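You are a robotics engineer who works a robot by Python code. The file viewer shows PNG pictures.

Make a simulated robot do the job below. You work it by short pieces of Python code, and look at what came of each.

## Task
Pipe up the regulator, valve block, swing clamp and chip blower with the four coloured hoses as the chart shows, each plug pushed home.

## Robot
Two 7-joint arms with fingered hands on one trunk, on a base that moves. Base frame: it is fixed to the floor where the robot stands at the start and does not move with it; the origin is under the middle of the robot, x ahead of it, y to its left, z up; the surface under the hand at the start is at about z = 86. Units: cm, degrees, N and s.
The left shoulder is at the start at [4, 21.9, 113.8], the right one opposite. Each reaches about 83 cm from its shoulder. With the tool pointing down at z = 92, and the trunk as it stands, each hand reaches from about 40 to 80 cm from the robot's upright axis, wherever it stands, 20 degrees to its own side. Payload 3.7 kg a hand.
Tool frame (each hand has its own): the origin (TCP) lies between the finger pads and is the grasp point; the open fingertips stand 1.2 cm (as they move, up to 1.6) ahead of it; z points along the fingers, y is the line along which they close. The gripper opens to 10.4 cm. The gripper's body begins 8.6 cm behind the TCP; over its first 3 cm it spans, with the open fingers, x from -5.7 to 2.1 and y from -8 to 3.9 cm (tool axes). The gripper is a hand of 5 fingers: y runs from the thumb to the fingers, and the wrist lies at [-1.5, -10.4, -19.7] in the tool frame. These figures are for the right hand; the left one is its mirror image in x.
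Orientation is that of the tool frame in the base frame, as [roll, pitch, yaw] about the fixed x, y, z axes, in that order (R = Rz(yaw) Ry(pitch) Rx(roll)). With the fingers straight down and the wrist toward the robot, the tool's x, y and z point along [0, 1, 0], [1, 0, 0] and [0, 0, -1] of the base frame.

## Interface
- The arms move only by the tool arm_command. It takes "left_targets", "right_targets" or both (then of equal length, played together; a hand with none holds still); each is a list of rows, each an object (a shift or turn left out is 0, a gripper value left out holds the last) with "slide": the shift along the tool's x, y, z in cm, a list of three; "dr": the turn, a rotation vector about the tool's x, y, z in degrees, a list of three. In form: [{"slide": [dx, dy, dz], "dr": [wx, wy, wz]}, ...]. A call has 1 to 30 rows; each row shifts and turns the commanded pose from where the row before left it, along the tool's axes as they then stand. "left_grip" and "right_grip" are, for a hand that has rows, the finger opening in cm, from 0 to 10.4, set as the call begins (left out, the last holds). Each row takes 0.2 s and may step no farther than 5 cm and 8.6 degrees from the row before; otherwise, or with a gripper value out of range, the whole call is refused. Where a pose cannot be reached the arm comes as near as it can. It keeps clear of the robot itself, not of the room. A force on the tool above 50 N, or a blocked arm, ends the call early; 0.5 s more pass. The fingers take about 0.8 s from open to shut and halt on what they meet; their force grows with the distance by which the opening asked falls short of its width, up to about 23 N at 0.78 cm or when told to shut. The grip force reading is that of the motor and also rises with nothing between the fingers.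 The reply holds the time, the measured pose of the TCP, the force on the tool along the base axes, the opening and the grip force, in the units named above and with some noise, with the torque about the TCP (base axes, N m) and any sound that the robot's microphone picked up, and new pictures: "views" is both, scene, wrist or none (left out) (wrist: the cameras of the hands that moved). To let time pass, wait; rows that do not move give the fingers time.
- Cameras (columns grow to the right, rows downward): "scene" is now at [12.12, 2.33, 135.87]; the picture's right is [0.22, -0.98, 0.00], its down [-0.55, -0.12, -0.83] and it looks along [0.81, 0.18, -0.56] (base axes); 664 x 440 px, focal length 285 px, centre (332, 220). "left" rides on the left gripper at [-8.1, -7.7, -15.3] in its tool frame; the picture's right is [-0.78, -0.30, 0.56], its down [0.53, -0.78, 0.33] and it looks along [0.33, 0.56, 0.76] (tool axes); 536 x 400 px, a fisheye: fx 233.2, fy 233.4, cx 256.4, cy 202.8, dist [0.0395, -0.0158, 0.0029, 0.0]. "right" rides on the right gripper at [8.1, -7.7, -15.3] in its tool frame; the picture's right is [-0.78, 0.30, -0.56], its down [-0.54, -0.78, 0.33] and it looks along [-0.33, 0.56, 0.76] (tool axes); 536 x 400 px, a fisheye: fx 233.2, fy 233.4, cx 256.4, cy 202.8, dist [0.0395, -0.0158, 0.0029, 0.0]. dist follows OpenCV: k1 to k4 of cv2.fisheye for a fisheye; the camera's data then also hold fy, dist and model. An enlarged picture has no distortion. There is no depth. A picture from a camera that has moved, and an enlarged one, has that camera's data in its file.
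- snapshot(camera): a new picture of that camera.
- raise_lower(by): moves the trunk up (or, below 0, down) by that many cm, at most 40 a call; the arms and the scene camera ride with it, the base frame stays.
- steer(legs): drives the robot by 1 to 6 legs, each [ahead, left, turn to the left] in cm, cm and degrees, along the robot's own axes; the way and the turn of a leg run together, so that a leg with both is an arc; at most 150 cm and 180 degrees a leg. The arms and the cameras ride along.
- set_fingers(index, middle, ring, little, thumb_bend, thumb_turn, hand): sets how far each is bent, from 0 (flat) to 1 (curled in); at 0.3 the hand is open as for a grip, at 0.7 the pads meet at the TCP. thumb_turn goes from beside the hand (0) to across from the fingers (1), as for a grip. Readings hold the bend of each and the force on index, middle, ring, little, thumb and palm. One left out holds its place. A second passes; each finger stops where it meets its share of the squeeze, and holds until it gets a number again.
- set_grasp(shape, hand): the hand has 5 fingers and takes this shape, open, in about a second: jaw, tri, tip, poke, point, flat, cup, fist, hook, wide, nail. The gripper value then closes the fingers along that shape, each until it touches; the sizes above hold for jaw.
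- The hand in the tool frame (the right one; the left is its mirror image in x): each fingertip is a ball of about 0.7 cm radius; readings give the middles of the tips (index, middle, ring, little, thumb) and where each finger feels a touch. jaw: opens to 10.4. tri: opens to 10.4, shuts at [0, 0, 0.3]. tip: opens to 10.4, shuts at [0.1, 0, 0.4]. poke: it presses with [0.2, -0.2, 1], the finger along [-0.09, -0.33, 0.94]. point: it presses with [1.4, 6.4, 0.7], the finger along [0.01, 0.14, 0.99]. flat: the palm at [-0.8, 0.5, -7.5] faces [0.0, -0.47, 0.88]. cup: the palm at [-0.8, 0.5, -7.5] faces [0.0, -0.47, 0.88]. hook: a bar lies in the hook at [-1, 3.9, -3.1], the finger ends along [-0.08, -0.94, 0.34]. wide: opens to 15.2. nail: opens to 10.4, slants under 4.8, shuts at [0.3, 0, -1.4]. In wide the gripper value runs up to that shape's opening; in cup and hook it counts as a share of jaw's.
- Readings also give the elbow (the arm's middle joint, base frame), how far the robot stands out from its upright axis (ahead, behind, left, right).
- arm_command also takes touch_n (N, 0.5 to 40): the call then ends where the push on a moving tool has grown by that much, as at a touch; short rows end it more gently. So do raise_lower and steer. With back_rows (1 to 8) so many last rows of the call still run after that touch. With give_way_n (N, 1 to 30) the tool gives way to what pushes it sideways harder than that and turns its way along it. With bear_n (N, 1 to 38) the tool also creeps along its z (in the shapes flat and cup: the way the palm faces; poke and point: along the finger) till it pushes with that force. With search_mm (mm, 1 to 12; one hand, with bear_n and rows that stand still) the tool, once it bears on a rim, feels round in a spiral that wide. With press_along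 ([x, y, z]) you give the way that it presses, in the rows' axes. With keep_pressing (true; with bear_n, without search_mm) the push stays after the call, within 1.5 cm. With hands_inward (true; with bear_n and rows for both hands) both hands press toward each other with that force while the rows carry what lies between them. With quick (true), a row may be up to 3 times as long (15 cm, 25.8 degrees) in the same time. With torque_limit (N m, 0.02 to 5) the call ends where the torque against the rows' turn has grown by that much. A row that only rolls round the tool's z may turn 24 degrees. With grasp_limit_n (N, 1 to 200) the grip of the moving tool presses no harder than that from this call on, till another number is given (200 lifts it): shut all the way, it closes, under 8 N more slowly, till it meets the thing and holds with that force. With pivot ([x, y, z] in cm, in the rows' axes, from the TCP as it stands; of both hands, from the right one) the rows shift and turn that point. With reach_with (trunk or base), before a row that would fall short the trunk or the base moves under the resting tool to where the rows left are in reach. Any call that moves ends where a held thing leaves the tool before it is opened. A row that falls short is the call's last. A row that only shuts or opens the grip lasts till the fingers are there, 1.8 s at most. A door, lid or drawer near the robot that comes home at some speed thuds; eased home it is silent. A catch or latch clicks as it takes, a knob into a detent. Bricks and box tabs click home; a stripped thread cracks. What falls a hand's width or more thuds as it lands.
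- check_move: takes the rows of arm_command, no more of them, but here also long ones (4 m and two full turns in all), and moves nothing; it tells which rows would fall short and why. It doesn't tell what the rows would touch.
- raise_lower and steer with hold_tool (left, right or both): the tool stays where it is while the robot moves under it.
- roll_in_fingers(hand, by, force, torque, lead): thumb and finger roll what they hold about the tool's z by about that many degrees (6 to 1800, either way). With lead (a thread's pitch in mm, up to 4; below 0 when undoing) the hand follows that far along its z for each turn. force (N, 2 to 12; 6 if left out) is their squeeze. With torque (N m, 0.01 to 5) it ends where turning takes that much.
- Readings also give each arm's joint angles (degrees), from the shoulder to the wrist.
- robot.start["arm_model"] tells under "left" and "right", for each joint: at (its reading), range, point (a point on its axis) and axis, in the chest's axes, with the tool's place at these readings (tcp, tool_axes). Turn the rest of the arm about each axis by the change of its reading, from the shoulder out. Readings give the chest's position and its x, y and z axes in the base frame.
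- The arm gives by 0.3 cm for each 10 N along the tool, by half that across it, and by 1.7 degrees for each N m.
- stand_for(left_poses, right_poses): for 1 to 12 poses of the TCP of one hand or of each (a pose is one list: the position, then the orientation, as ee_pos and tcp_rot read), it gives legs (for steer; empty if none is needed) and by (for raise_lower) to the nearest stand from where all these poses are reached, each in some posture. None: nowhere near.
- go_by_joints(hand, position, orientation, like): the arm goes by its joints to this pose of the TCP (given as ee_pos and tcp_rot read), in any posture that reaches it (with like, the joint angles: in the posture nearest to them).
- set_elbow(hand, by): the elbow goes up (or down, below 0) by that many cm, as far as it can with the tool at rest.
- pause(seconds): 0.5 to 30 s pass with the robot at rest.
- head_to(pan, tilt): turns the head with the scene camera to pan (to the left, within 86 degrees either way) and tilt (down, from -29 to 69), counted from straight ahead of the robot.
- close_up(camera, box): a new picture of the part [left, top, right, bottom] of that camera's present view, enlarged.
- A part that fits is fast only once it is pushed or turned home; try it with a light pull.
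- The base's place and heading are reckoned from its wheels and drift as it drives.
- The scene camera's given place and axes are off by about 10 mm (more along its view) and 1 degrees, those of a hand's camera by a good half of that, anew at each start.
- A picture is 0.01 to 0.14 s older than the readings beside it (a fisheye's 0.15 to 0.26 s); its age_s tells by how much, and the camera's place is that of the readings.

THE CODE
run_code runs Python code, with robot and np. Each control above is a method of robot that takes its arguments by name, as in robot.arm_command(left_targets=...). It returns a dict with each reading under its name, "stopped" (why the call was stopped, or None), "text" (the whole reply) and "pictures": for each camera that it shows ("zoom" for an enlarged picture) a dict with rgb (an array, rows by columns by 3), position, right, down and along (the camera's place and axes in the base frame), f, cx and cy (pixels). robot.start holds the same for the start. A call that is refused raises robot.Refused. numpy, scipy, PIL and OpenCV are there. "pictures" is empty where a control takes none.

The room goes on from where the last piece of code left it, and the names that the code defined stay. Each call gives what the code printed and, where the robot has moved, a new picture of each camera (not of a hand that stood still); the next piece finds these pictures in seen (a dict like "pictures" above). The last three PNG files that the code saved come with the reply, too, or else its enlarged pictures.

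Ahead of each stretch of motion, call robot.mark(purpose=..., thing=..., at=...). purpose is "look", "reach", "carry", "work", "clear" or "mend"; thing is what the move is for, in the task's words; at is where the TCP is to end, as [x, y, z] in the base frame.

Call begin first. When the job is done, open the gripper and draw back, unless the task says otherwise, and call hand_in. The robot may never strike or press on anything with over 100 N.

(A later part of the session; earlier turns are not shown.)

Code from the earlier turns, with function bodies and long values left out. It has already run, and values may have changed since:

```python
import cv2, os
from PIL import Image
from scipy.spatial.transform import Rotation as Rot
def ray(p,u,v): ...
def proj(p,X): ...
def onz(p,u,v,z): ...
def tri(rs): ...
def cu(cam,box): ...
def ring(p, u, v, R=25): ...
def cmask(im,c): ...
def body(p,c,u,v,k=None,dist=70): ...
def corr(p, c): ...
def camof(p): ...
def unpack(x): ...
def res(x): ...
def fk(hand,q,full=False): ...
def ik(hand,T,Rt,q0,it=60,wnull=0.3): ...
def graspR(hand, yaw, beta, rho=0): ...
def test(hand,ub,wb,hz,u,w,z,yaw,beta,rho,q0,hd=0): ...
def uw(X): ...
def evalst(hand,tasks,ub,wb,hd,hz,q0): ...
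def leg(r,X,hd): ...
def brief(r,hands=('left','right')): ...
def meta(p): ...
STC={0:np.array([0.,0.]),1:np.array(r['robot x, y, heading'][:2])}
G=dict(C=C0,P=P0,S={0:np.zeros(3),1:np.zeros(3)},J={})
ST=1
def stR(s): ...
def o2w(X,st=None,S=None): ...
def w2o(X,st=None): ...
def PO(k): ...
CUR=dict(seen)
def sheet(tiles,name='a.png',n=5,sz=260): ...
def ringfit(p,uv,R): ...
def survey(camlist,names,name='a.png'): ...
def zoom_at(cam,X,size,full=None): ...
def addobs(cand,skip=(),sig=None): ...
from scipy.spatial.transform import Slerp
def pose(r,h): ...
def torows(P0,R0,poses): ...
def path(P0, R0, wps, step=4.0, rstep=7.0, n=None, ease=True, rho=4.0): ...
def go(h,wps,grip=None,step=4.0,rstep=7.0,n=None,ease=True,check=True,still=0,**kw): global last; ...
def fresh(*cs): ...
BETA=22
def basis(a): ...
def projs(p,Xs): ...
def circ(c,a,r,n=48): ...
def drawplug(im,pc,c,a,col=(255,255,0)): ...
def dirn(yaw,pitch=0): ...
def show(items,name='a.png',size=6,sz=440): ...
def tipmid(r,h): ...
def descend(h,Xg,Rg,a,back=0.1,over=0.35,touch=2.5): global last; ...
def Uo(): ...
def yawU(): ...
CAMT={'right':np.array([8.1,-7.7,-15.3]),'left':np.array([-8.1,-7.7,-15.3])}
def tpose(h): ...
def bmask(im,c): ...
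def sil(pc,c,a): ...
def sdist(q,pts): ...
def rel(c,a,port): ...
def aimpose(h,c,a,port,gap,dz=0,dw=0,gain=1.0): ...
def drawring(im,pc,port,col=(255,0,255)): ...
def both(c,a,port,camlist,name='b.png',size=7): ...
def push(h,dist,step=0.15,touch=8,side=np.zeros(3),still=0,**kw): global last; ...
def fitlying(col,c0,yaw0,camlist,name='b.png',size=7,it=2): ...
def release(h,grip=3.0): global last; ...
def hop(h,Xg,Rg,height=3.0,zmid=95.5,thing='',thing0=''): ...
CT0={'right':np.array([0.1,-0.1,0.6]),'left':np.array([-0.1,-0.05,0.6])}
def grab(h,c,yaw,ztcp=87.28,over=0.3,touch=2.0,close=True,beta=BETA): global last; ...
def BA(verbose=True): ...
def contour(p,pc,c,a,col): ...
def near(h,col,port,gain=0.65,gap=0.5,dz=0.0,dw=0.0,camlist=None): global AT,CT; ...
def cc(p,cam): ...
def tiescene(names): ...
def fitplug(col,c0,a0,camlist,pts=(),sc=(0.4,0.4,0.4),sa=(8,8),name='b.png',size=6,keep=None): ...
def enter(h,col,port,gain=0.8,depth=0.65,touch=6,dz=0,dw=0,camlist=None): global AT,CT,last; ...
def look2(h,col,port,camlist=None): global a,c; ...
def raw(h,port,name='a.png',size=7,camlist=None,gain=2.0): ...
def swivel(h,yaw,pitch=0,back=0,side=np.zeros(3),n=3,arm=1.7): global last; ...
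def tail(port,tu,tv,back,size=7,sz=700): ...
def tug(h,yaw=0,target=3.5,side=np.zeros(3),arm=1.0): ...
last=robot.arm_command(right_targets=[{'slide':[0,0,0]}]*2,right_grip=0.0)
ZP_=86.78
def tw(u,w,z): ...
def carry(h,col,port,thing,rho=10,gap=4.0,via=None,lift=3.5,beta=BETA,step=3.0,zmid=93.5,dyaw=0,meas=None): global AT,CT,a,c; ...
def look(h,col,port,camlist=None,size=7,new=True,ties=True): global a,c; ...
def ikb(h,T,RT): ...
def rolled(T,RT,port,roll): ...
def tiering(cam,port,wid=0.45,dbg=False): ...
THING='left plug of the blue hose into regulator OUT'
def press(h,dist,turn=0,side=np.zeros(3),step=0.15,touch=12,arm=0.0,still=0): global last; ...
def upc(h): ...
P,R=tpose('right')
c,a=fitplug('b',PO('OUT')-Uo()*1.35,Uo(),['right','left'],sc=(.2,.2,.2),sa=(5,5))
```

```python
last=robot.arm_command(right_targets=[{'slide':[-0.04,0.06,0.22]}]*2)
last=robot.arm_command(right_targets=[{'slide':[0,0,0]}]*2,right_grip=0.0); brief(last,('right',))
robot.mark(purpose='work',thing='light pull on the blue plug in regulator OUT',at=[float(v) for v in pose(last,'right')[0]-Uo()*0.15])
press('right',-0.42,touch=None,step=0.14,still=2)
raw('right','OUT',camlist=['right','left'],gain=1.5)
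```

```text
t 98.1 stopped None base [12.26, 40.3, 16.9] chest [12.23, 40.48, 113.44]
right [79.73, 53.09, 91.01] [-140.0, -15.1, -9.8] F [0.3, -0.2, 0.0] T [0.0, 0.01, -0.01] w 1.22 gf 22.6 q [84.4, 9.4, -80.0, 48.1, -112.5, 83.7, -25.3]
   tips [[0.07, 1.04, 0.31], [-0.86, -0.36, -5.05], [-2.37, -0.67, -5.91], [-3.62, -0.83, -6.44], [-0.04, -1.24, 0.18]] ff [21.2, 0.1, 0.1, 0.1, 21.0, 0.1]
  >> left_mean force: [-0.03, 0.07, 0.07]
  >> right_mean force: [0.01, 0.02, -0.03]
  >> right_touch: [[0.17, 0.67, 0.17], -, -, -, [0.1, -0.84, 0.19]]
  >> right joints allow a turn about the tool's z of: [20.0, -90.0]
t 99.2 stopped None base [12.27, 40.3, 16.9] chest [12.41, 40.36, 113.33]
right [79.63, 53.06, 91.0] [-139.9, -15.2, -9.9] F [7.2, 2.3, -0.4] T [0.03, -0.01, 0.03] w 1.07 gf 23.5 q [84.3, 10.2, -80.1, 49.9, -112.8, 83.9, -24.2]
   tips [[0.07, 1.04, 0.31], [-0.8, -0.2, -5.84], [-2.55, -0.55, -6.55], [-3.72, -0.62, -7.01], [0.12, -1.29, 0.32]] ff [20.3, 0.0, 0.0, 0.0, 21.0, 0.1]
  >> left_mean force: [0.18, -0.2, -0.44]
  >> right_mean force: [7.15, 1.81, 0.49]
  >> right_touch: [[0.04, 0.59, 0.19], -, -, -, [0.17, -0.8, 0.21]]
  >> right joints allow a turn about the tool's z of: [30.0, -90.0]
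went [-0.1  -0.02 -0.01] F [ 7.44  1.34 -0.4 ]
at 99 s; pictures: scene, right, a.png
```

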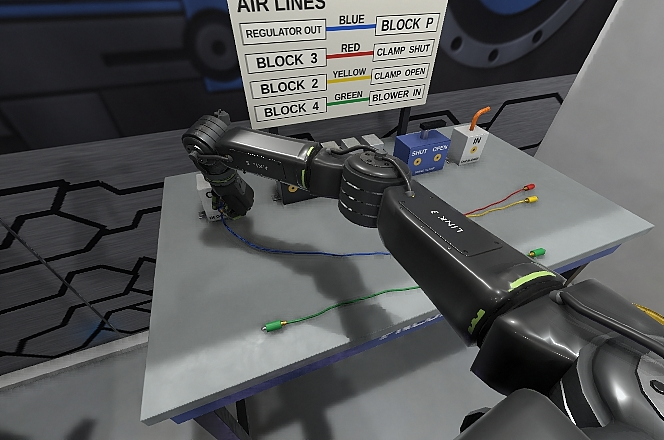

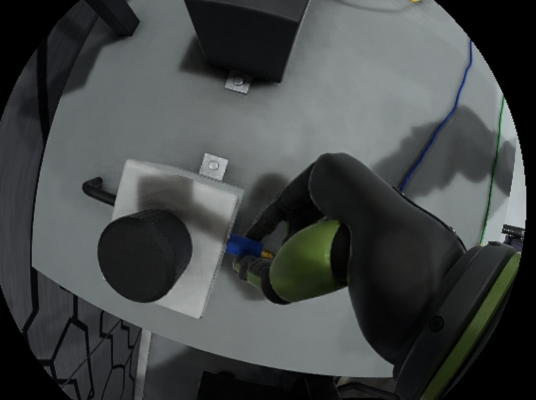

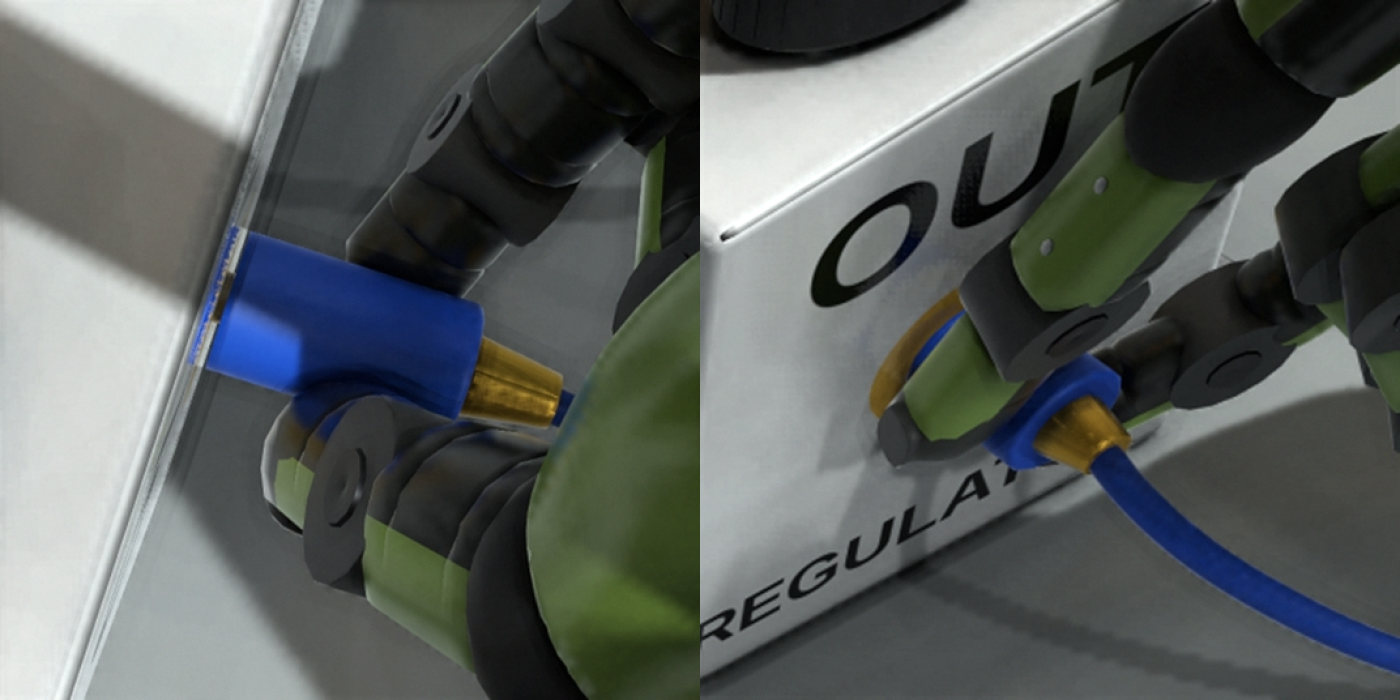

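```python
robot.mark(purpose='work',thing=THING,at=[float(v) for v in pose(last,'right')[0]+Uo()*0.25])
press('right',0.7,touch=None,step=0.24)
def bframe():
    x,y,h=last['robot x, y, heading']; return np.array([x,y,0]),Rot.from_euler('z',h,degrees=True).as_matrix(),h
def simpath(h,wps,step=4.5,rstep=8):
    P,R=pose(last,h); rows=path(P,R,wps,step,rstep); q=np.array(last[h+'_joint angles'],float); A=np.array(last['chest axes']).T; ch=np.array(last['chest position'])
    for i,r_ in enumerate(rows):
        P=P+R@r_['slide']; R=R@Rot.from_rotvec(np.radians(r_['dr'])).as_matrix()
        q,e,mg,pts=ik(h,A.T@(P-ch),A.T@R,q,it=14,wnull=0.05)
        if i%4==0 or i==len(rows)-1: print(i,np.round(q),round(e,1),round(mg))
B,RB,hd=bframe(); P,R=pose(last,'right')
park=B+RB@[46,-44,110]; Rp=graspR('right',hd+45,BETA)
mid=Slerp([0,1],Rot.from_matrix(np.array([R,Rp])))
wpsR=[(P-Uo()*2.5-R[:,2]*3,R),(P-Uo()*12+[0,-6,11],mid(0.2).as_matrix()),(park,Rp)]
simpath('right',wpsR); go('right',wpsR,step=4.5,rstep=8,check='only')
```

```text
t 100.1 stopped None base [12.24, 40.3, 16.9] chest [12.14, 40.36, 113.45]
right [79.83, 53.1, 91.01] [-140.2, -15.0, -9.6] F [-3.6, 0.3, -0.2] T [0.04, 0.04, 0.0] w 1.06 gf 23.0 q [84.5, 9.1, -80.0, 47.1, -112.3, 83.6, -25.9]
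   tips [[0.07, 1.04, 0.31], [-0.8, -0.2, -5.84], [-2.58, -0.39, -6.49], [-3.72, -0.49, -6.96], [-0.01, -1.29, 0.19]] ff [21.8, 0.0, 0.1, 0.0, 22.1, 0.1]
  >> right_touch: [[0.07, 0.68, 0.15], -, -, -, [-0.02, -0.79, 0.2]]
  >> right joints allow a turn about the tool's z of: [20.0, -90.0]
went [0.2  0.01 0.01] F [-3.53  0.77 -0.2 ]
0 [  85.   13.  -81.   54. -111.   85.  -22.] 0.0 30
4 [  97.   31.  -84.   95. -103.   98.  -13.] 0.0 17
8 [ 108.   50.  -89.  108. -104.   97.  -42.] 0.0 18
12 [ 114.   78.  -89.  113. -108.   88.  -88.] 0.0 27
14 [ 114.   86.  -87.  110. -108.   83. -105.] 0.0 32
15 every row is in reach
right fingertips at the last pose, as now bent (base frame): [[70.3, 11.3, 109.5], [67.7, 9.0, 114.8], [66.7, 7.5, 114.8], [66.0, 6.4, 114.8], [68.2, 12.2, 109.5]]
at 100 s; pictures: scene
```

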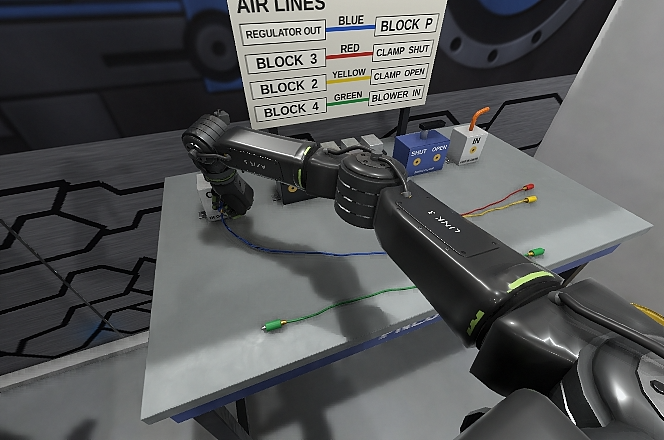

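```python
robot.mark(purpose='clear',thing='left plug of the blue hose',at=[float(v) for v in park])
release('right',3.0)
go('right',wpsR,step=4.5,rstep=8,check=False)
fresh('scene','left','right')
Image.fromarray(cu('scene',[170,150,590,370])['rgb']).resize((1328,880),Image.LANCZOS).save('a.png')
```

```text
rows 15 miss [ 0.43 -0.18 -0.19] [0.35 0.23 0.15]
t 105.2 stopped None base [12.26, 40.3, 16.9] chest [12.14, 40.21, 113.31]
right [69.47, 11.39, 109.81] [-179.6, -22.2, 61.9] F [0.0, 0.9, -0.6] T [0.01, -0.01, 0.01] w 3.19 gf 0.0 q [102.6, 85.4, -75.3, 109.5, -107.7, 83.5, -105.5]
   tips [[0.01, 2.21, 0.32], [-0.9, -0.41, -4.67], [-2.47, -0.68, -5.54], [-3.56, -0.86, -6.18], [0.03, -2.25, 0.24]] ff [0.0, 0.1, 0.1, 0.1, 0.1, 0.0]
  >> right joints allow a turn about the tool's z of: [130.0, -50.0]
at 105 s; pictures: scene, right, a.png
```

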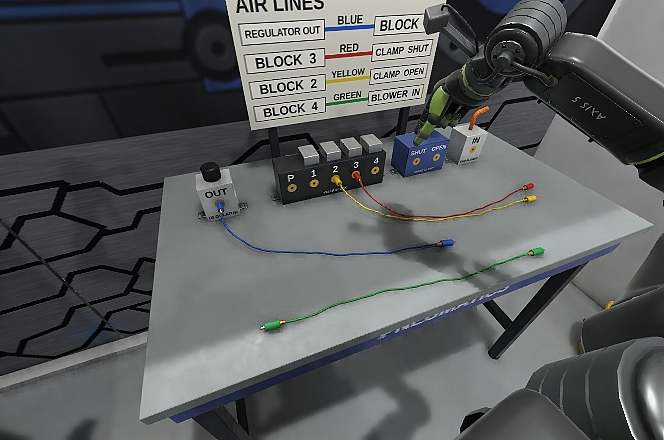

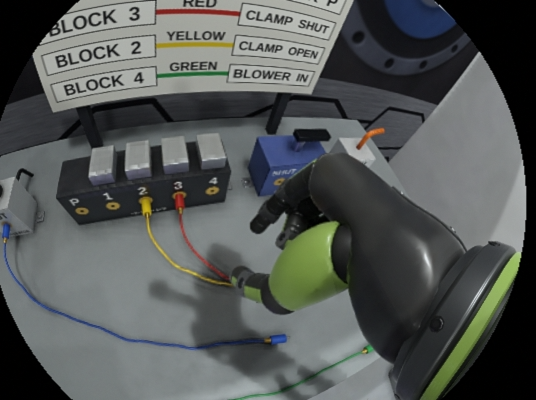

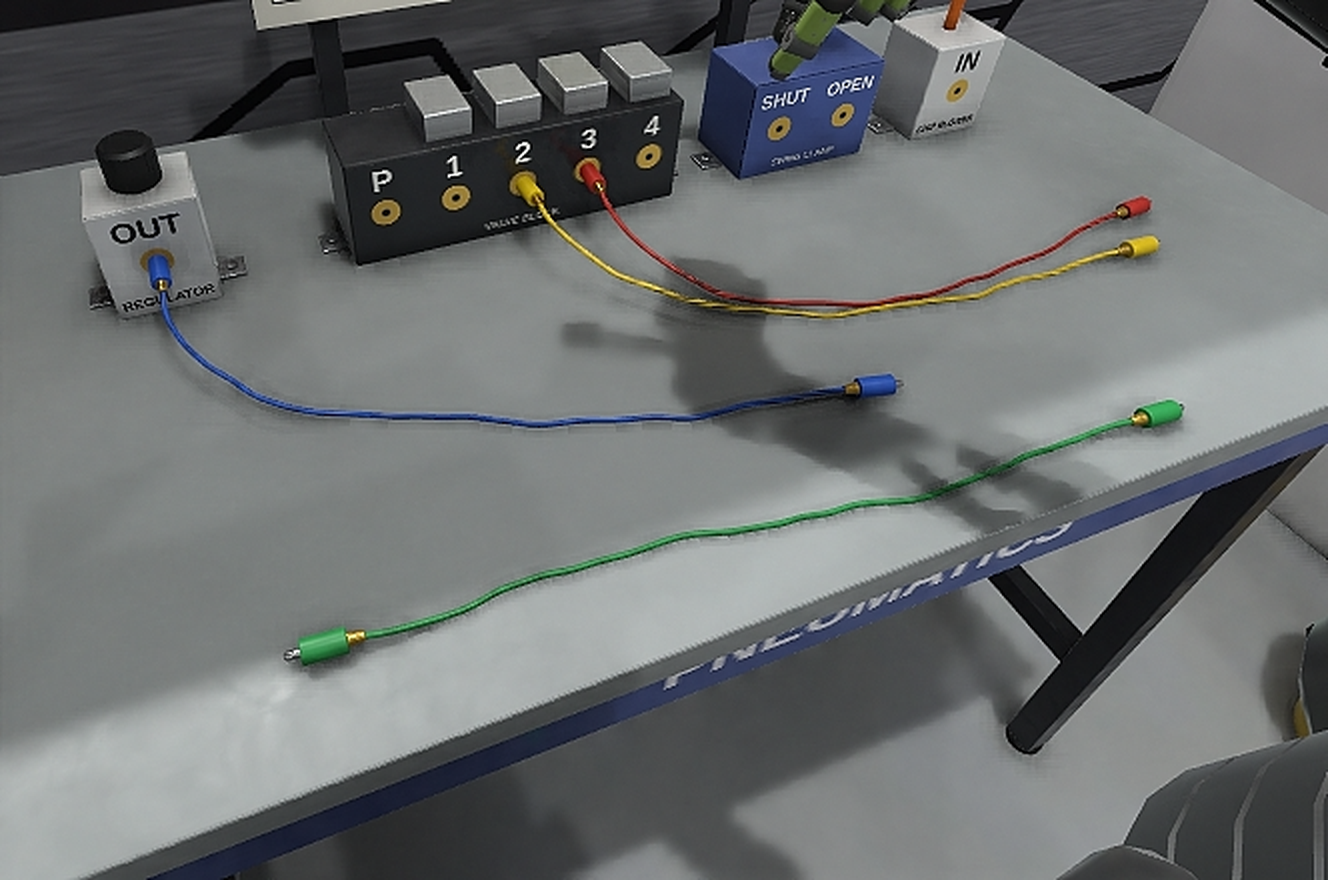

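```python
tiescene(['P','1','4'])
def findly(col,uv,yaw0,name):
    pc=cc(CUR['scene'],'scene'); X=onz(pc,*uv,ZP_); 
    p=zoom_at('scene',X,9); X=onz(cc(p,'scene'),*body(p,col,*projs(cc(p,'scene'),[X])[0],dist=np.linalg.norm(X-pc['position'])*0.85),ZP_)
    c,y=fitlying(col,X,yaw0,['scene'],name=name,it=3); Xw=o2w(c); print(col,'table frame',round(Xw@G['U'],1),round(Xw@G['W'],1),'yaw',round(y-yawU(),1)); return Xw,y-yawU()
LY={}
LY['bR']=findly('b',(447,243),-95,'a.png'); LY['yR']=findly('y',(531,199),-90,'b.png'); LY['rR']=findly('r',(529,187),-75,'c.png')
```

```text
scene shifts [0.01 0.01 0.  ] [0.01 0.   0.01] [0.01 0.   0.01]
plug [60.45  3.73 86.79] yaw,pitch [-95.49   0.07] sd [0.05 0.05 0.02 0.53 0.3 ] shifts [-0.   -0.02]
plug [60.45  3.73 86.79] yaw,pitch [-95.56   0.06] sd [0.05 0.05 0.02 0.52 0.3 ] shifts [-0.   -0.02]
plug [60.45  3.73 86.79] yaw,pitch [-95.53   0.07] sd [0.05 0.05 0.02 0.52 0.3 ] shifts [-0.   -0.02]
b table frame 61.1 -3.6 yaw -103.0
plug [ 70.01 -26.58  86.78] yaw,pitch [-86.17   0.  ] sd [0.06 0.07 0.02 0.49 0.29] shifts [-0. -0.]
plug [ 70.01 -26.58  86.78] yaw,pitch [-86.22   0.02] sd [0.06 0.07 0.02 0.47 0.29] shifts [-0.   -0.01]
plug [ 70.01 -26.58  86.78] yaw,pitch [-86.17   0.01] sd [0.06 0.07 0.02 0.48 0.29] shifts [-0. -0.]
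y table frame 66.7 -34.9 yaw -93.7
plug [ 75.03 -30.28  86.78] yaw,pitch [-77.7    0.02] sd [0.06 0.07 0.02 0.38 0.28] shifts [-0.    0.01]
plug [ 75.02 -30.26  86.78] yaw,pitch [-77.81   0.03] sd [0.06 0.07 0.02 0.37 0.28] shifts [0. 0.]
plug [ 75.03 -30.27  86.78] yaw,pitch [-77.72   0.03] sd [0.06 0.07 0.02 0.38 0.28] shifts [0. 0.]
r table frame 71.2 -39.2 yaw -85.2
at 105 s; pictures: a.png, b.png, c.png
```

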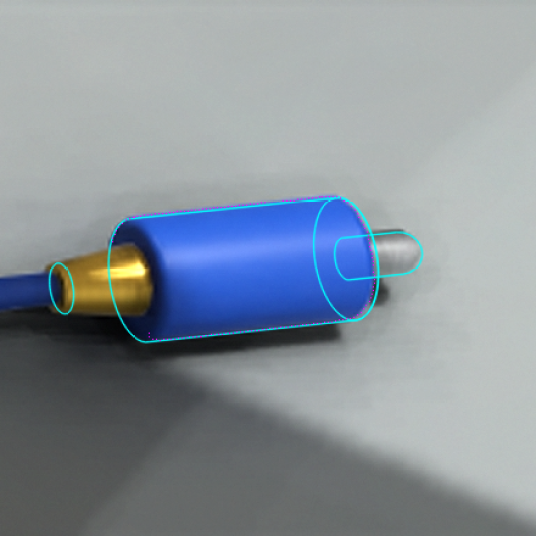

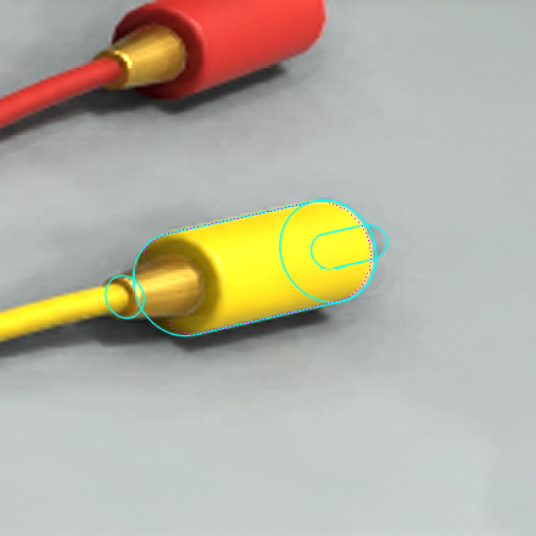

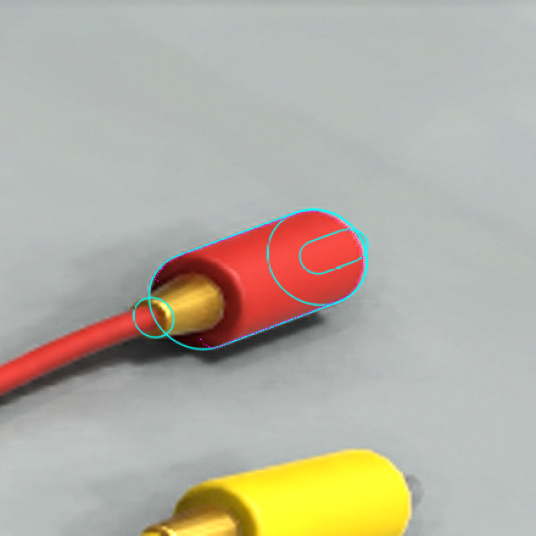

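```python
def evalst(hand,tasks,ub,wb,hd,hz,q0):
    out=[]
    for n,u,w,z,yaw,rho in tasks:
        q,e,mg,pts=test(hand,ub,wb,hz,u,w,z,yaw,22,rho,q0,hd); out.append(f"{n}: {np.round(q).astype(int)} e{e:.0f} m{mg:.0f}")
    print((ub,wb,hd,hz),hand,' | '.join(out))
tM_L=[('bR',61.1,-3.6,87.3,-103,0),('Ppre',82,24.8,91.4,4,30),('P',88,24.8,91.4,4,30)]; tM_R=[('gL',55.6,37.5,87.3,86,0),('4pre',82,.8,91.4,-4,30),('4',88,.8,91.4,-4,30)]
for st in [(20,16,0),(21,17,0),(19,16,0),(21,19,-3)]:
    evalst('left',tM_L,*st,113.5,[70,30,-60,90,30,-90,100]);evalst('right',tM_R,*st,113.5,[90,30,-105,80,-120,80,-60])
```

```text
(20, 16, 0, 113.5) left bR: [ 66   1 -82  98  32 -75  90] e0 m24 | Ppre: [  70   14  -58   73   42 -104  149] e0 m11 | P: [ 74   5 -54  49  37 -95 138] e0 m20
(20, 16, 0, 113.5) right gL: [  94  -14 -108  101 -134   77  -41] e0 m9 | 4pre: [  95   28 -101   78 -104   80  -22] e0 m35 | 4: [  92   18  -99   55 -102   78  -35] e0 m37
(21, 17, 0, 113.5) left bR: [ 66  -1 -83  98  32 -76  91] e0 m22 | Ppre: [  69   14  -58   75   42 -105  151] e0 m10 | P: [ 73   5 -54  53  37 -97 140] e0 m18
(21, 17, 0, 113.5) right gL: [  94  -13 -109  104 -134   78  -39] e0 m10 | 4pre: [  95   30 -101   81 -104   80  -21] e0 m35 | 4: [  92   21  -99   60 -103   78  -33] e0 m37
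(19, 16, 0, 113.5) left bR: [ 66   1 -82  96  33 -73  88] e0 m24 | Ppre: [  70   13  -57   70   41 -103  147] e0 m12 | P: [ 76   3 -54  43  37 -93 136] e0 m22
(19, 16, 0, 113.5) right gL: [  93  -13 -108   99 -134   76  -43] e0 m10 | 4pre: [  94   26 -100   74 -103   79  -24] e0 m36 | 4: [  92   16  -98   50 -102   77  -37] e0 m38
(21, 19, -3, 113.5) left bR: [ 66  -1 -83  96  31 -77  93] e0 m22 | Ppre: [  67   14  -55   77   39 -108  153] e0 m7 | P: [  71    6  -51   55   33 -100  142] e0 m15
(21, 19, -3, 113.5) right gL: [  94  -12 -109  107 -135   77  -40] e0 m11 | 4pre: [  94   28 -100   78 -104   79  -24] e0 m36 | 4: [  92   18  -98   55 -102   77  -37] e0 m38
at 105 s; pictures: none, as the robot has not moved
```

```python
def drive(u,w,hd,pan,tilt):
    global last,ST
    last=robot.head_to(pan=pan,tilt=tilt)
    L=leg(last,tw(u,w,0),yawU()+hd); print(L)
    last=robot.steer(legs=[L]); 
    # new stand: carry the old correction over as its first guess
    old=ST; ST=len(STC); STC[ST]=np.array(last['robot x, y, heading'][:2]); cw=o2w(np.r_[STC[ST],0],st=old)
    G['S'][ST]=np.r_[cw[:2]-STC[ST],G['S'][old][2]]; G['shift']={}
robot.mark(purpose='reach',thing='right plug of the blue hose',at=[float(v) for v in w2o(LY['bR'][0])])
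drive(20,16,0,0,45)
last=robot.set_grasp(shape='tip',hand='left'); brief(last)
fresh('scene','left','right')
cand=survey(['scene','left','right'],['P','1','4','SHUT','OPEN','IN','gL','gR'])
```

```text
[-0.01038937161027924, -23.03459874728301, -9.414415108952644]
t 109.9 stopped None base [16.54, 18.58, 7.9] chest [16.91, 18.35, 113.37]
left [59.21, 56.35, 116.59] [-179.8, 0.0, 98.1] F [-0.1, -0.3, -0.5] T [0.02, -0.02, 0.0] w 10.16 gf 0.1 q [88.5, 54.9, -39.6, 101.7, 71.8, -110.2, 34.1]
   tips [[0.01, 5.55, 0.29], [0.88, -0.31, -4.34], [2.53, -0.74, -5.09], [3.61, -0.91, -5.45], [0.01, -5.87, 0.23]] ff [0.1, 0.0, 0.0, 0.0, 0.0, 0.1]
right [68.76, -19.11, 109.74] [-179.6, -22.2, 52.7] F [-0.3, 0.3, 0.0] T [0.0, 0.01, 0.01] w 3.19 gf 0.1 q [102.5, 85.5, -75.3, 109.6, -107.7, 83.4, -105.4]
   tips [[0.01, 2.21, 0.32], [-0.9, -0.41, -4.67], [-2.47, -0.68, -5.54], [-3.56, -0.86, -6.18], [0.03, -2.25, 0.24]] ff [0.0, 0.1, 0.0, 0.1, 0.0, 0.0]
at 110 s; pictures: scene, right, left, a.png
```

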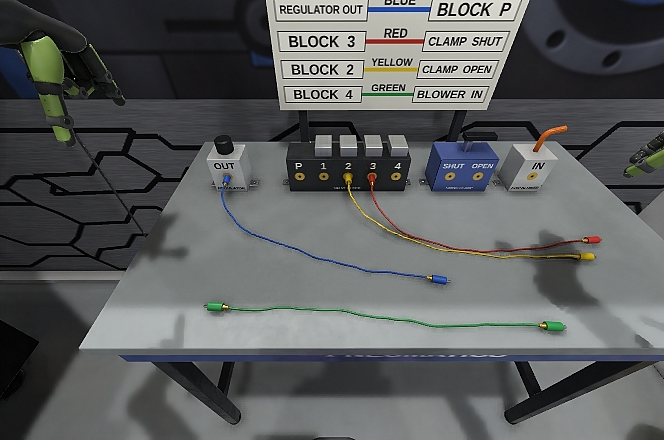

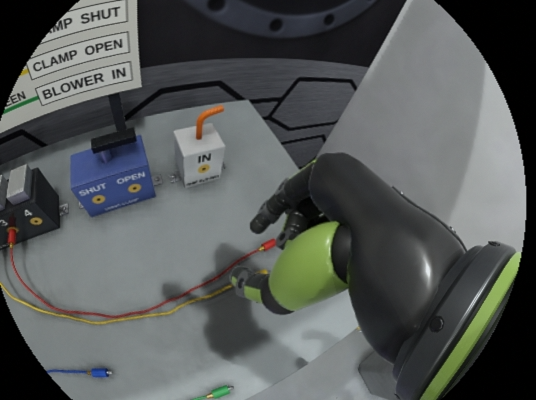

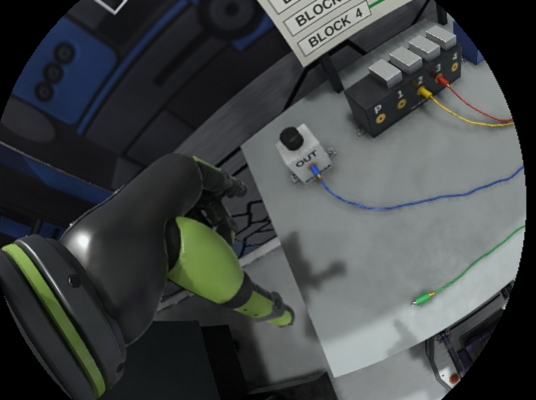

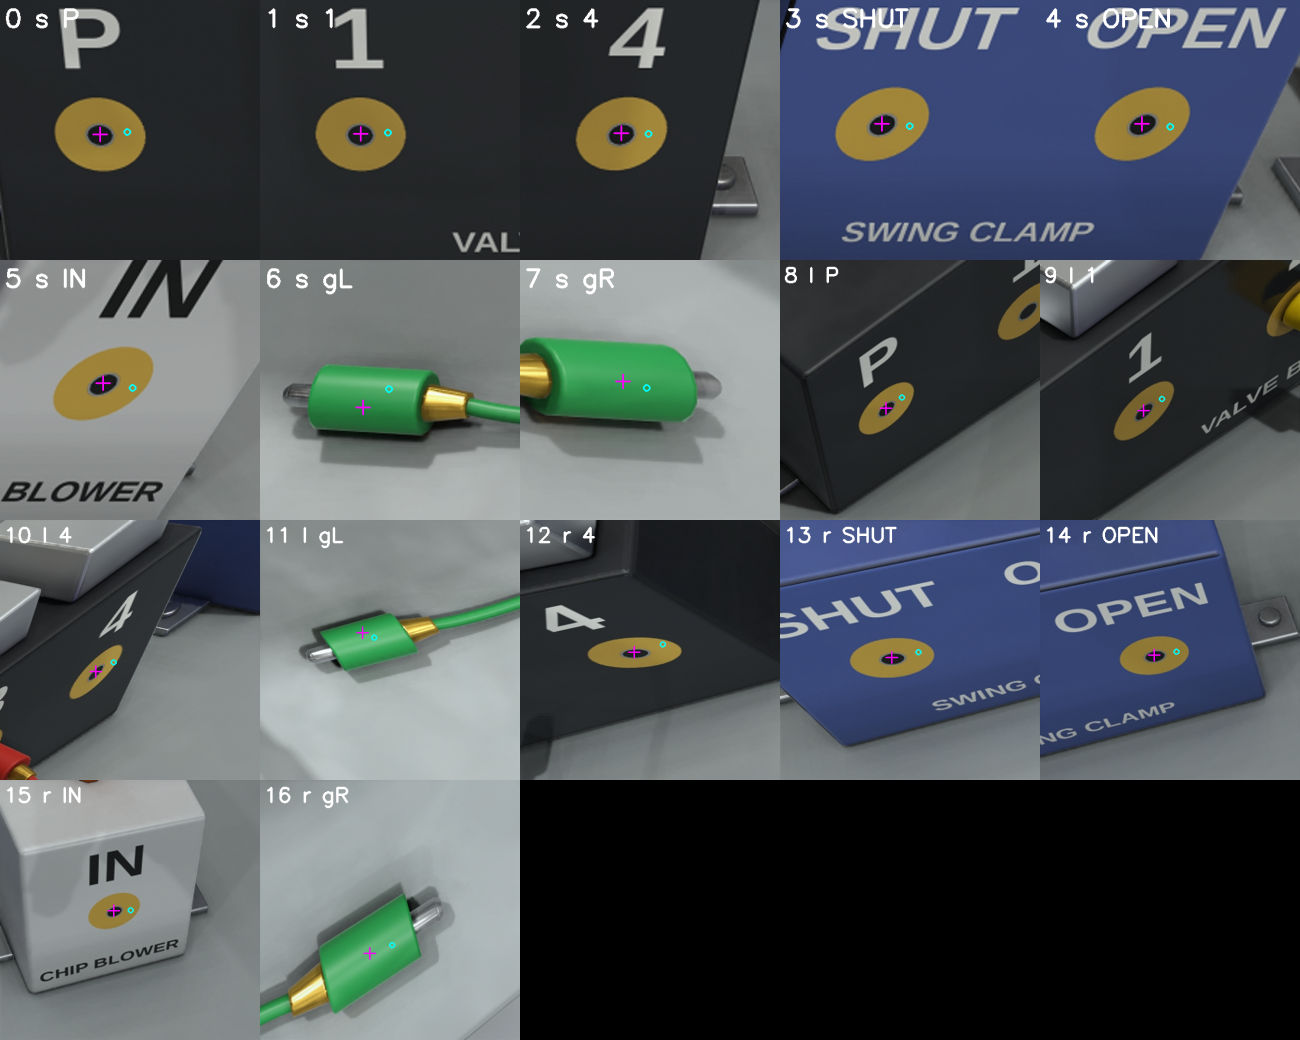

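```python
JIT=[.12]*3+[.08]*3
addobs(cand,skip=(6,11)); BA()
TIE=['1','4']; tiescene(TIE)
cb,yb=fitlying('b',w2o(LY['bR'][0]),LY['bR'][1]+yawU(),['scene'],it=3)
Rg=graspR('left',yb,BETA); pre=cb+[0,0,3.6]
P,R=pose(last,'left'); mid=Slerp([0,1],Rot.from_matrix(np.array([R,Rg])))
wps=[(P*0.3+pre*0.7+[0,0,1.5],mid(0.75).as_matrix()),(pre,Rg)]
simpath('left',wps); go('left',wps,check='only')
```

```text
cost 36.1 n 124 th,u,zport,zplug [ 7.8  88.71 90.83 86.78] sd [0.16 0.17 0.09 0.08]
w [ 42.86  24.86  18.86  12.86   6.87   0.89 -12.59 -19.57 -33.07]
scene [-0.56  0.37 -0.01  0.11  0.3   0.3 ] [0.17 0.16 0.16 0.12 0.13 0.11]
left [ 0.09  0.24  0.37  0.34 -0.01  0.55] [0.18 0.17 0.17 0.17 0.13 0.13]
right [0.32 0.19 1.25 0.5  0.13 0.06] [0.08 0.09 0.11 0.08 0.09 0.12]
S [[ 0.45  0.71  0.38]
 [ 0.72  0.47 -0.  ]] J last [[ 0.02  0.07 -0.03 -0.02  0.02  0.01]
 [-0.   -0.06  0.05 -0.04  0.01  0.01]]
worst [('gR', 15, 0.11), ('yL', 4, 0.1), ('bL', 0, 0.13), ('gR', 3, 0.11), ('gL', 0, 0.13)]
scene shifts [-0.   -0.01 -0.  ] [-0. -0. -0.]
plug [60.44  4.29 86.79] yaw,pitch [-94.86   0.01] sd [0.05 0.04 0.02 0.55 0.3 ] shifts [-0.   -0.02]
plug [60.44  4.3  86.79] yaw,pitch [-94.96   0.01] sd [0.05 0.04 0.02 0.56 0.3 ] shifts [-0.   -0.02]
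plug [60.44  4.3  86.79] yaw,pitch [-94.9    0.01] sd [0.05 0.04 0.02 0.56 0.3 ] shifts [-0.   -0.02]
0 [  88.   55.  -42.  104.   73. -108.   38.] 0.0 7
4 [ 87.  44. -54. 118.  72. -99.  63.] 0.0 16
8 [ 83.  27. -68. 119.  59. -89.  82.] 0.0 25
12 [ 76.   6. -81. 105.  42. -79.  92.] 0.0 29
14 [ 73.   0. -84.  99.  38. -75.  93.] 0.0 23
17 every row is in reach
left fingertips at the last pose, as now bent (base frame): [[65.8, 3.7, 90.3], [60.2, 6.8, 94.3], [59.9, 8.5, 94.3], [59.8, 9.8, 94.4], [54.4, 4.7, 90.4]]
at 110 s; pictures: scene, b.png
```

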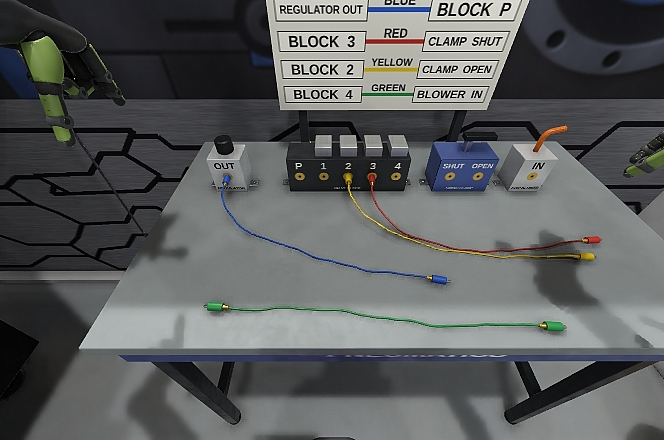

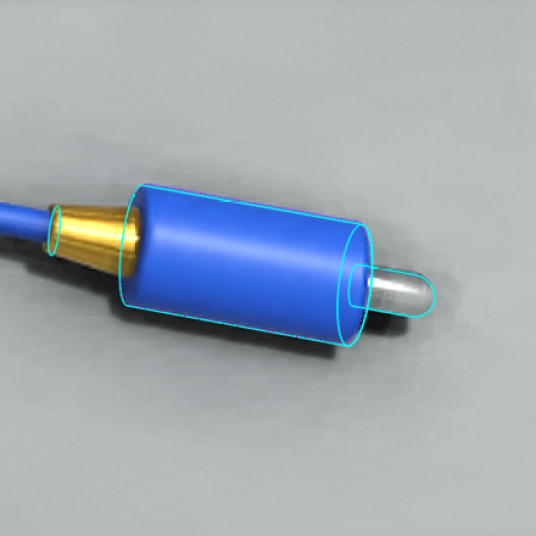

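```python
robot.mark(purpose='reach',thing='right plug of the blue hose',at=[float(v) for v in cb+[0,0,.5]])
go('left',wps,grip=3.0,check=False)
fresh('scene','left')
cand=survey(['left'],['P','1','4','SHUT','OPEN','IN','gR'])
cb2,yb2=fitlying('b',cb,yb,['left'])
```

```text
rows 17 miss [-0.08 -0.21 -0.01] [ 0.19 -0.11  0.04]
t 113.8 stopped None base [16.54, 18.58, 7.9] chest [16.93, 18.12, 113.31]
left [60.36, 4.09, 90.38] [179.9, 21.8, 85.1] F [-0.5, 1.0, 0.5] T [0.0, 0.02, -0.01] w 2.97 gf 0.0 q [69.5, -0.5, -80.3, 99.2, 35.7, -78.2, 90.1]
   tips [[0.01, 2.17, 0.43], [0.88, -0.38, -4.7], [2.45, -0.73, -5.51], [3.71, -0.79, -6.15], [-0.02, -2.25, 0.28]] ff [0.0, 0.0, 0.0, 0.0, 0.0, 0.0]
  >> left joints allow a turn about the tool's z of: [60.0, -60.0]
plug [60.6   3.96 86.78] yaw,pitch [-95.06  -0.05] sd [0.04 0.04 0.02 0.47 0.29] shifts [-0.01 -0.01]
plug [60.6   3.96 86.78] yaw,pitch [-95.09  -0.04] sd [0.04 0.04 0.02 0.45 0.29] shifts [-0.01 -0.01]
at 114 s; pictures: scene, left, a.png, b.png
```

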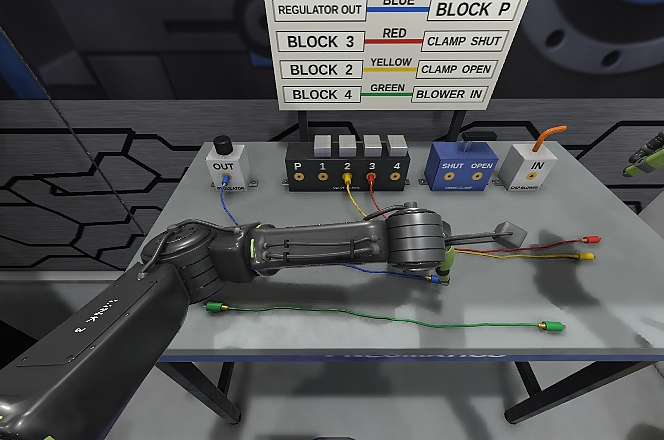

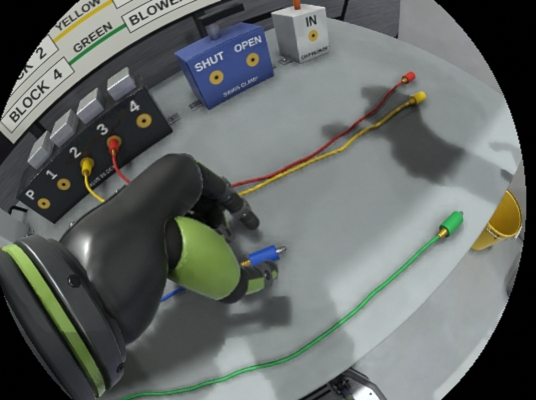

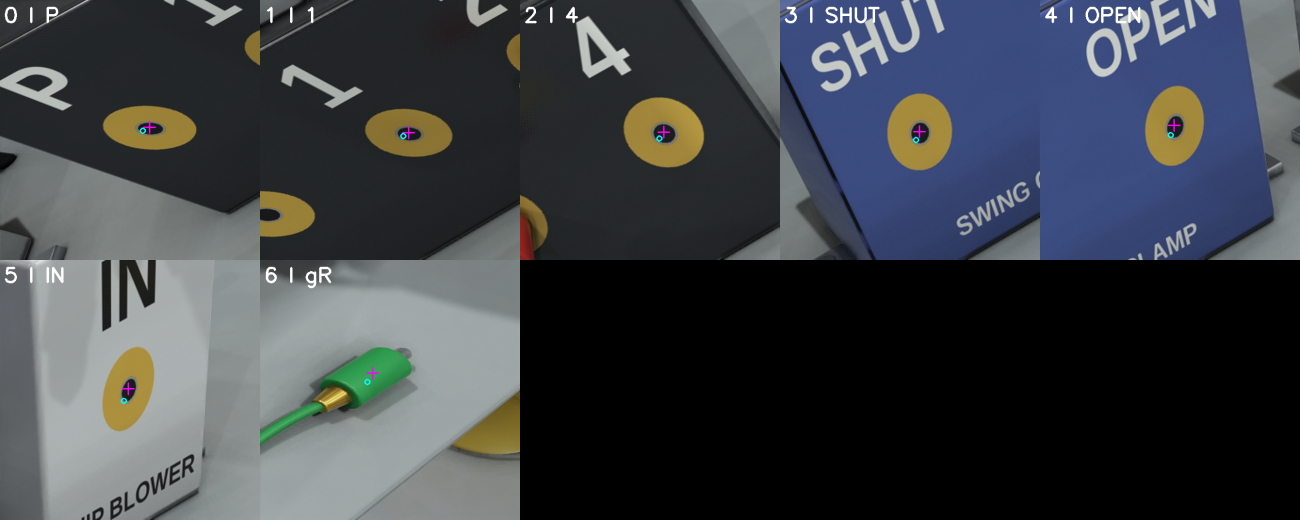

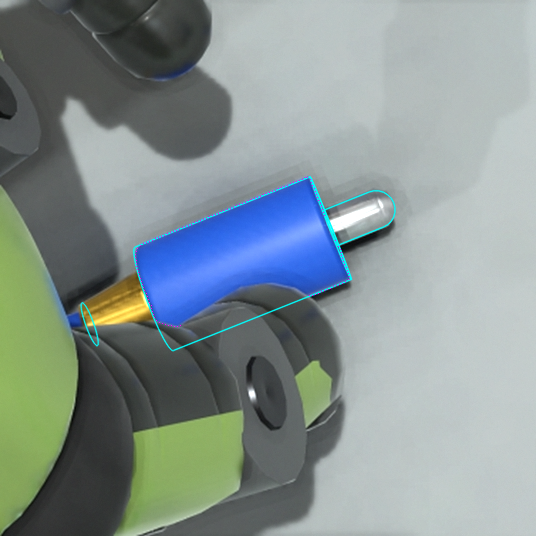

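```python
addobs(cand); BA()
def tipsview(h):
    P,R=tpose(h); p=zoom_at(h,P,9); pc=corr(p,G['C'][h]); im=cv2.convertScaleAbs(p['rgb'],alpha=1.8)
    for t in np.array(last[h+'_fingertips'])[[0,4]]:
        X=P+R@t; cv2.polylines(im,[np.round(projs(pc,circ(X,X-pc['position'],0.7))*16).astype(np.int32)],True,(0,255,255),1,cv2.LINE_AA,4)
    return im
fresh('right')
sheet([tipsview('left'),tipsview('right')[:,::-1].copy()],'a.png',2,600)
cb2,yb2=fitlying('b',cb,yb,['left']); print(tpose('left')[0],pose(last,'left')[0])
```

```text
cost 40.9 n 131 th,u,zport,zplug [ 7.86 88.7  90.84 86.8 ] sd [0.13 0.15 0.09 0.08]
w [ 42.91  24.89  18.88  12.88   6.88   0.9  -12.6  -19.59 -33.09]
scene [-0.52  0.33 -0.11  0.06  0.24  0.24] [0.15 0.16 0.15 0.12 0.12 0.09]
left [ 0.01  0.26  0.26  0.18 -0.07  0.58] [0.14 0.13 0.13 0.13 0.09 0.1 ]
right [ 0.32  0.19  1.21  0.52  0.08 -0.01] [0.08 0.08 0.1  0.08 0.08 0.11]
S [[ 0.4   0.81  0.37]
 [ 0.71  0.58 -0.03]] J last [[ 0.03 -0.08  0.07 -0.03  0.01  0.01]
 [-0.05  0.11  0.08 -0.07 -0.08  0.1 ]]
worst [('gR', 15, 0.11), ('gR', 1, 0.11), ('yL', 4, 0.1), ('gR', 3, 0.12), ('bL', 0, 0.12)]
plug [60.48  4.22 86.78] yaw,pitch [-95.08  -0.09] sd [0.04 0.04 0.02 0.46 0.29] shifts [-0.01 -0.  ]
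plug [60.47  4.22 86.78] yaw,pitch [-95.12  -0.08] sd [0.04 0.04 0.02 0.46 0.29] shifts [-0.01 -0.  ]
[60.45  4.05 90.45] [60.36  4.09 90.38]
at 114 s; pictures: a.png, b.png
```

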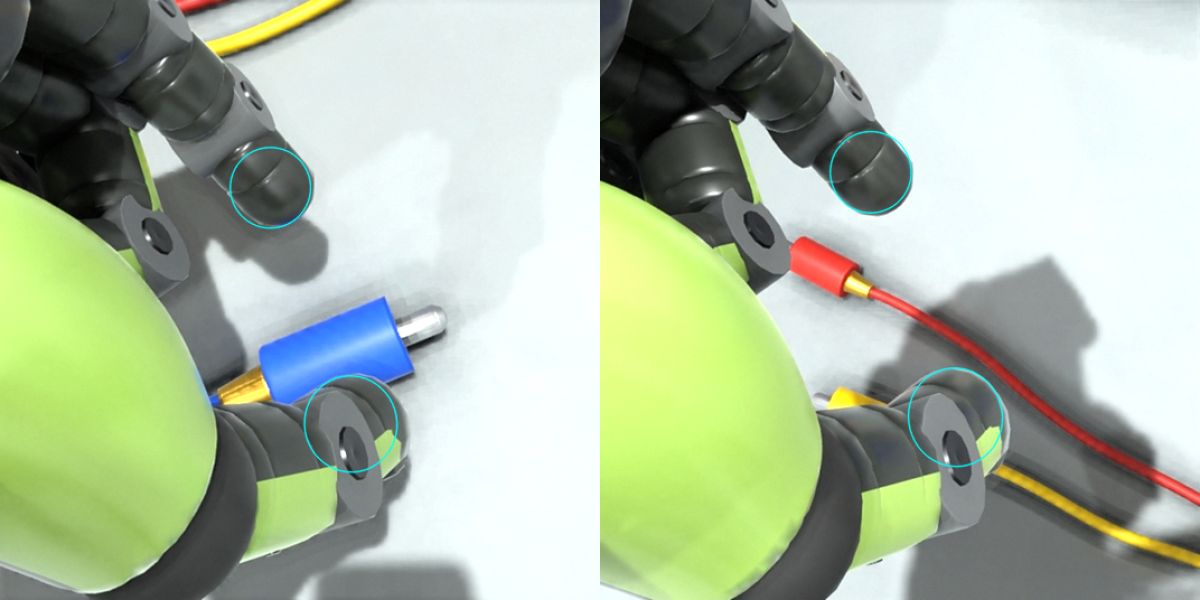

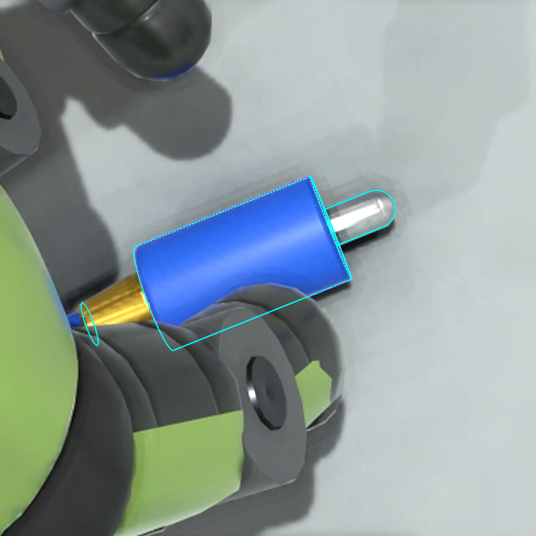

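```python
def tpose(h):
    P,R=pose(last,h); p=CUR[h]; P=np.array(p['position'])-R@CAMT[h]
    A=corr(p,G['C'][h]);B=cc(p,h); D=np.array([B['right'],B['down'],B['along']]).T@np.array([A['right'],A['down'],A['along']])
    return B['position']+D@(P-A['position']),D@R
CT0['left']=np.array([-0.1,-0.03,0.55])
def grab(h,c,yaw,ztcp=87.15,over=0.3,touch=2.5,close=True,beta=BETA,rho=3.5):
    global last
    Rg=graspR(h,yaw,beta,rho); P0,R0=pose(last,h); Pc,_=tpose(h)
    T=c-Rg@CT0[h]+(P0-Pc); T[2]=ztcp
    H=P0[2]-T[2]; hs=[];z=H
    while z>0.3:
        z-=min(1.0,max(0.15,(z-0.15)*0.5)); hs.append(z)
    while z>-over: z-=0.1; hs.append(z)
    sl=Slerp([0,1],Rot.from_matrix(np.array([R0,Rg]))); ps=[]
    for z in hs:
        f=min(1,(H-z)/max(H-1.5,0.1)); ps.append((np.r_[P0[:2]+(T[:2]-P0[:2])*f,T[2]+z],sl(f).as_matrix()))
    last=robot.arm_command(**{h+'_targets':torows(P0,R0,ps)},touch_n=touch)
    brief(last,(h,)); print('aim',T)
    if close and last['stopped'] and abs(last[h+'_ee_pos'][2]-ztcp)<0.45:
        last=robot.arm_command(**{h+'_targets':[{'slide':[0,0,0]}]*2,h+'_grip':0.0}); brief(last,(h,))
grab('left',cb2,yb2)
fresh('scene','left'); P,R=tpose('left')
c,a=fitplug('b',P+R@CT0['left'],dirn(yb2),['left'],sc=(.4,.4,.05),sa=(8,1)); print('in tool',R.T@(c-P),R.T@a)
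```

```text
t 116.8 stopped stopped in row 10 (left hand): the force on the tool changed by as much as was asked; the commanded pose now lies on the row's line, as far along as the tool got base [16.54, 18.58, 7.9] chest [16.93, 18.13, 113.35]
left [60.51, 4.64, 87.4] [-176.2, 22.2, 86.2] F [-0.6, 0.0, 1.7] T [0.0, -0.02, -0.02] w 3.04 gf 0.1 q [67.2, 0.5, -81.4, 96.1, 37.5, -74.5, 88.4]
   tips [[0.01, 2.17, 0.43], [0.88, -0.38, -4.7], [2.45, -0.73, -5.51], [3.71, -0.79, -6.15], [-0.02, -2.25, 0.28]] ff [1.4, 0.0, 0.0, 0.0, 0.0, 0.0]
  >> left_touch: [[0.52, 2.28, 1.2], -, -, -, -]
  >> left joints allow a turn about the tool's z of: [50.0, -60.0]
  >> stopped in row 10 (left hand): the force on the tool changed by as much as was asked; the commanded pose now lies on the row's line, as far along as the tool got
aim [60.49  4.43 87.15]
t 119.4 stopped None base [16.54, 18.58, 7.9] chest [16.94, 18.13, 113.35]
left [60.45, 4.67, 87.41] [-176.2, 22.2, 86.2] F [0.0, 0.7, -0.2] T [0.02, 0.01, 0.0] w 1.14 gf 10.1 q [67.1, 0.7, -81.4, 96.6, 37.5, -74.7, 88.6]
   tips [[-0.07, 1.23, 0.38], [0.86, -0.26, -5.94], [2.46, -0.54, -6.5], [3.68, -0.62, -7.0], [-0.09, -1.19, 0.31]] ff [8.2, 0.0, 0.0, 0.0, 8.2, 0.0]
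  >> left_mean force: [0.08, -0.03, 0.67]
  >> left_touch: [[0.0, 0.74, 0.47], -, -, -, [-0.01, -0.72, 0.36]]
  >> right_mean force: [-0.03, 0.06, -0.01]
  >> left joints allow a turn about the tool's z of: [50.0, -60.0]
plug [60.5   4.22 86.97] yaw,pitch [-95.97  -0.22] sd [0.04 0.04 0.04 0.51 0.82] shifts [-0.01 -0.01]
in tool [-0.15 -0.11  0.53] [-0.92 -0.01  0.38]
at 119 s; pictures: scene, left, b.png
```

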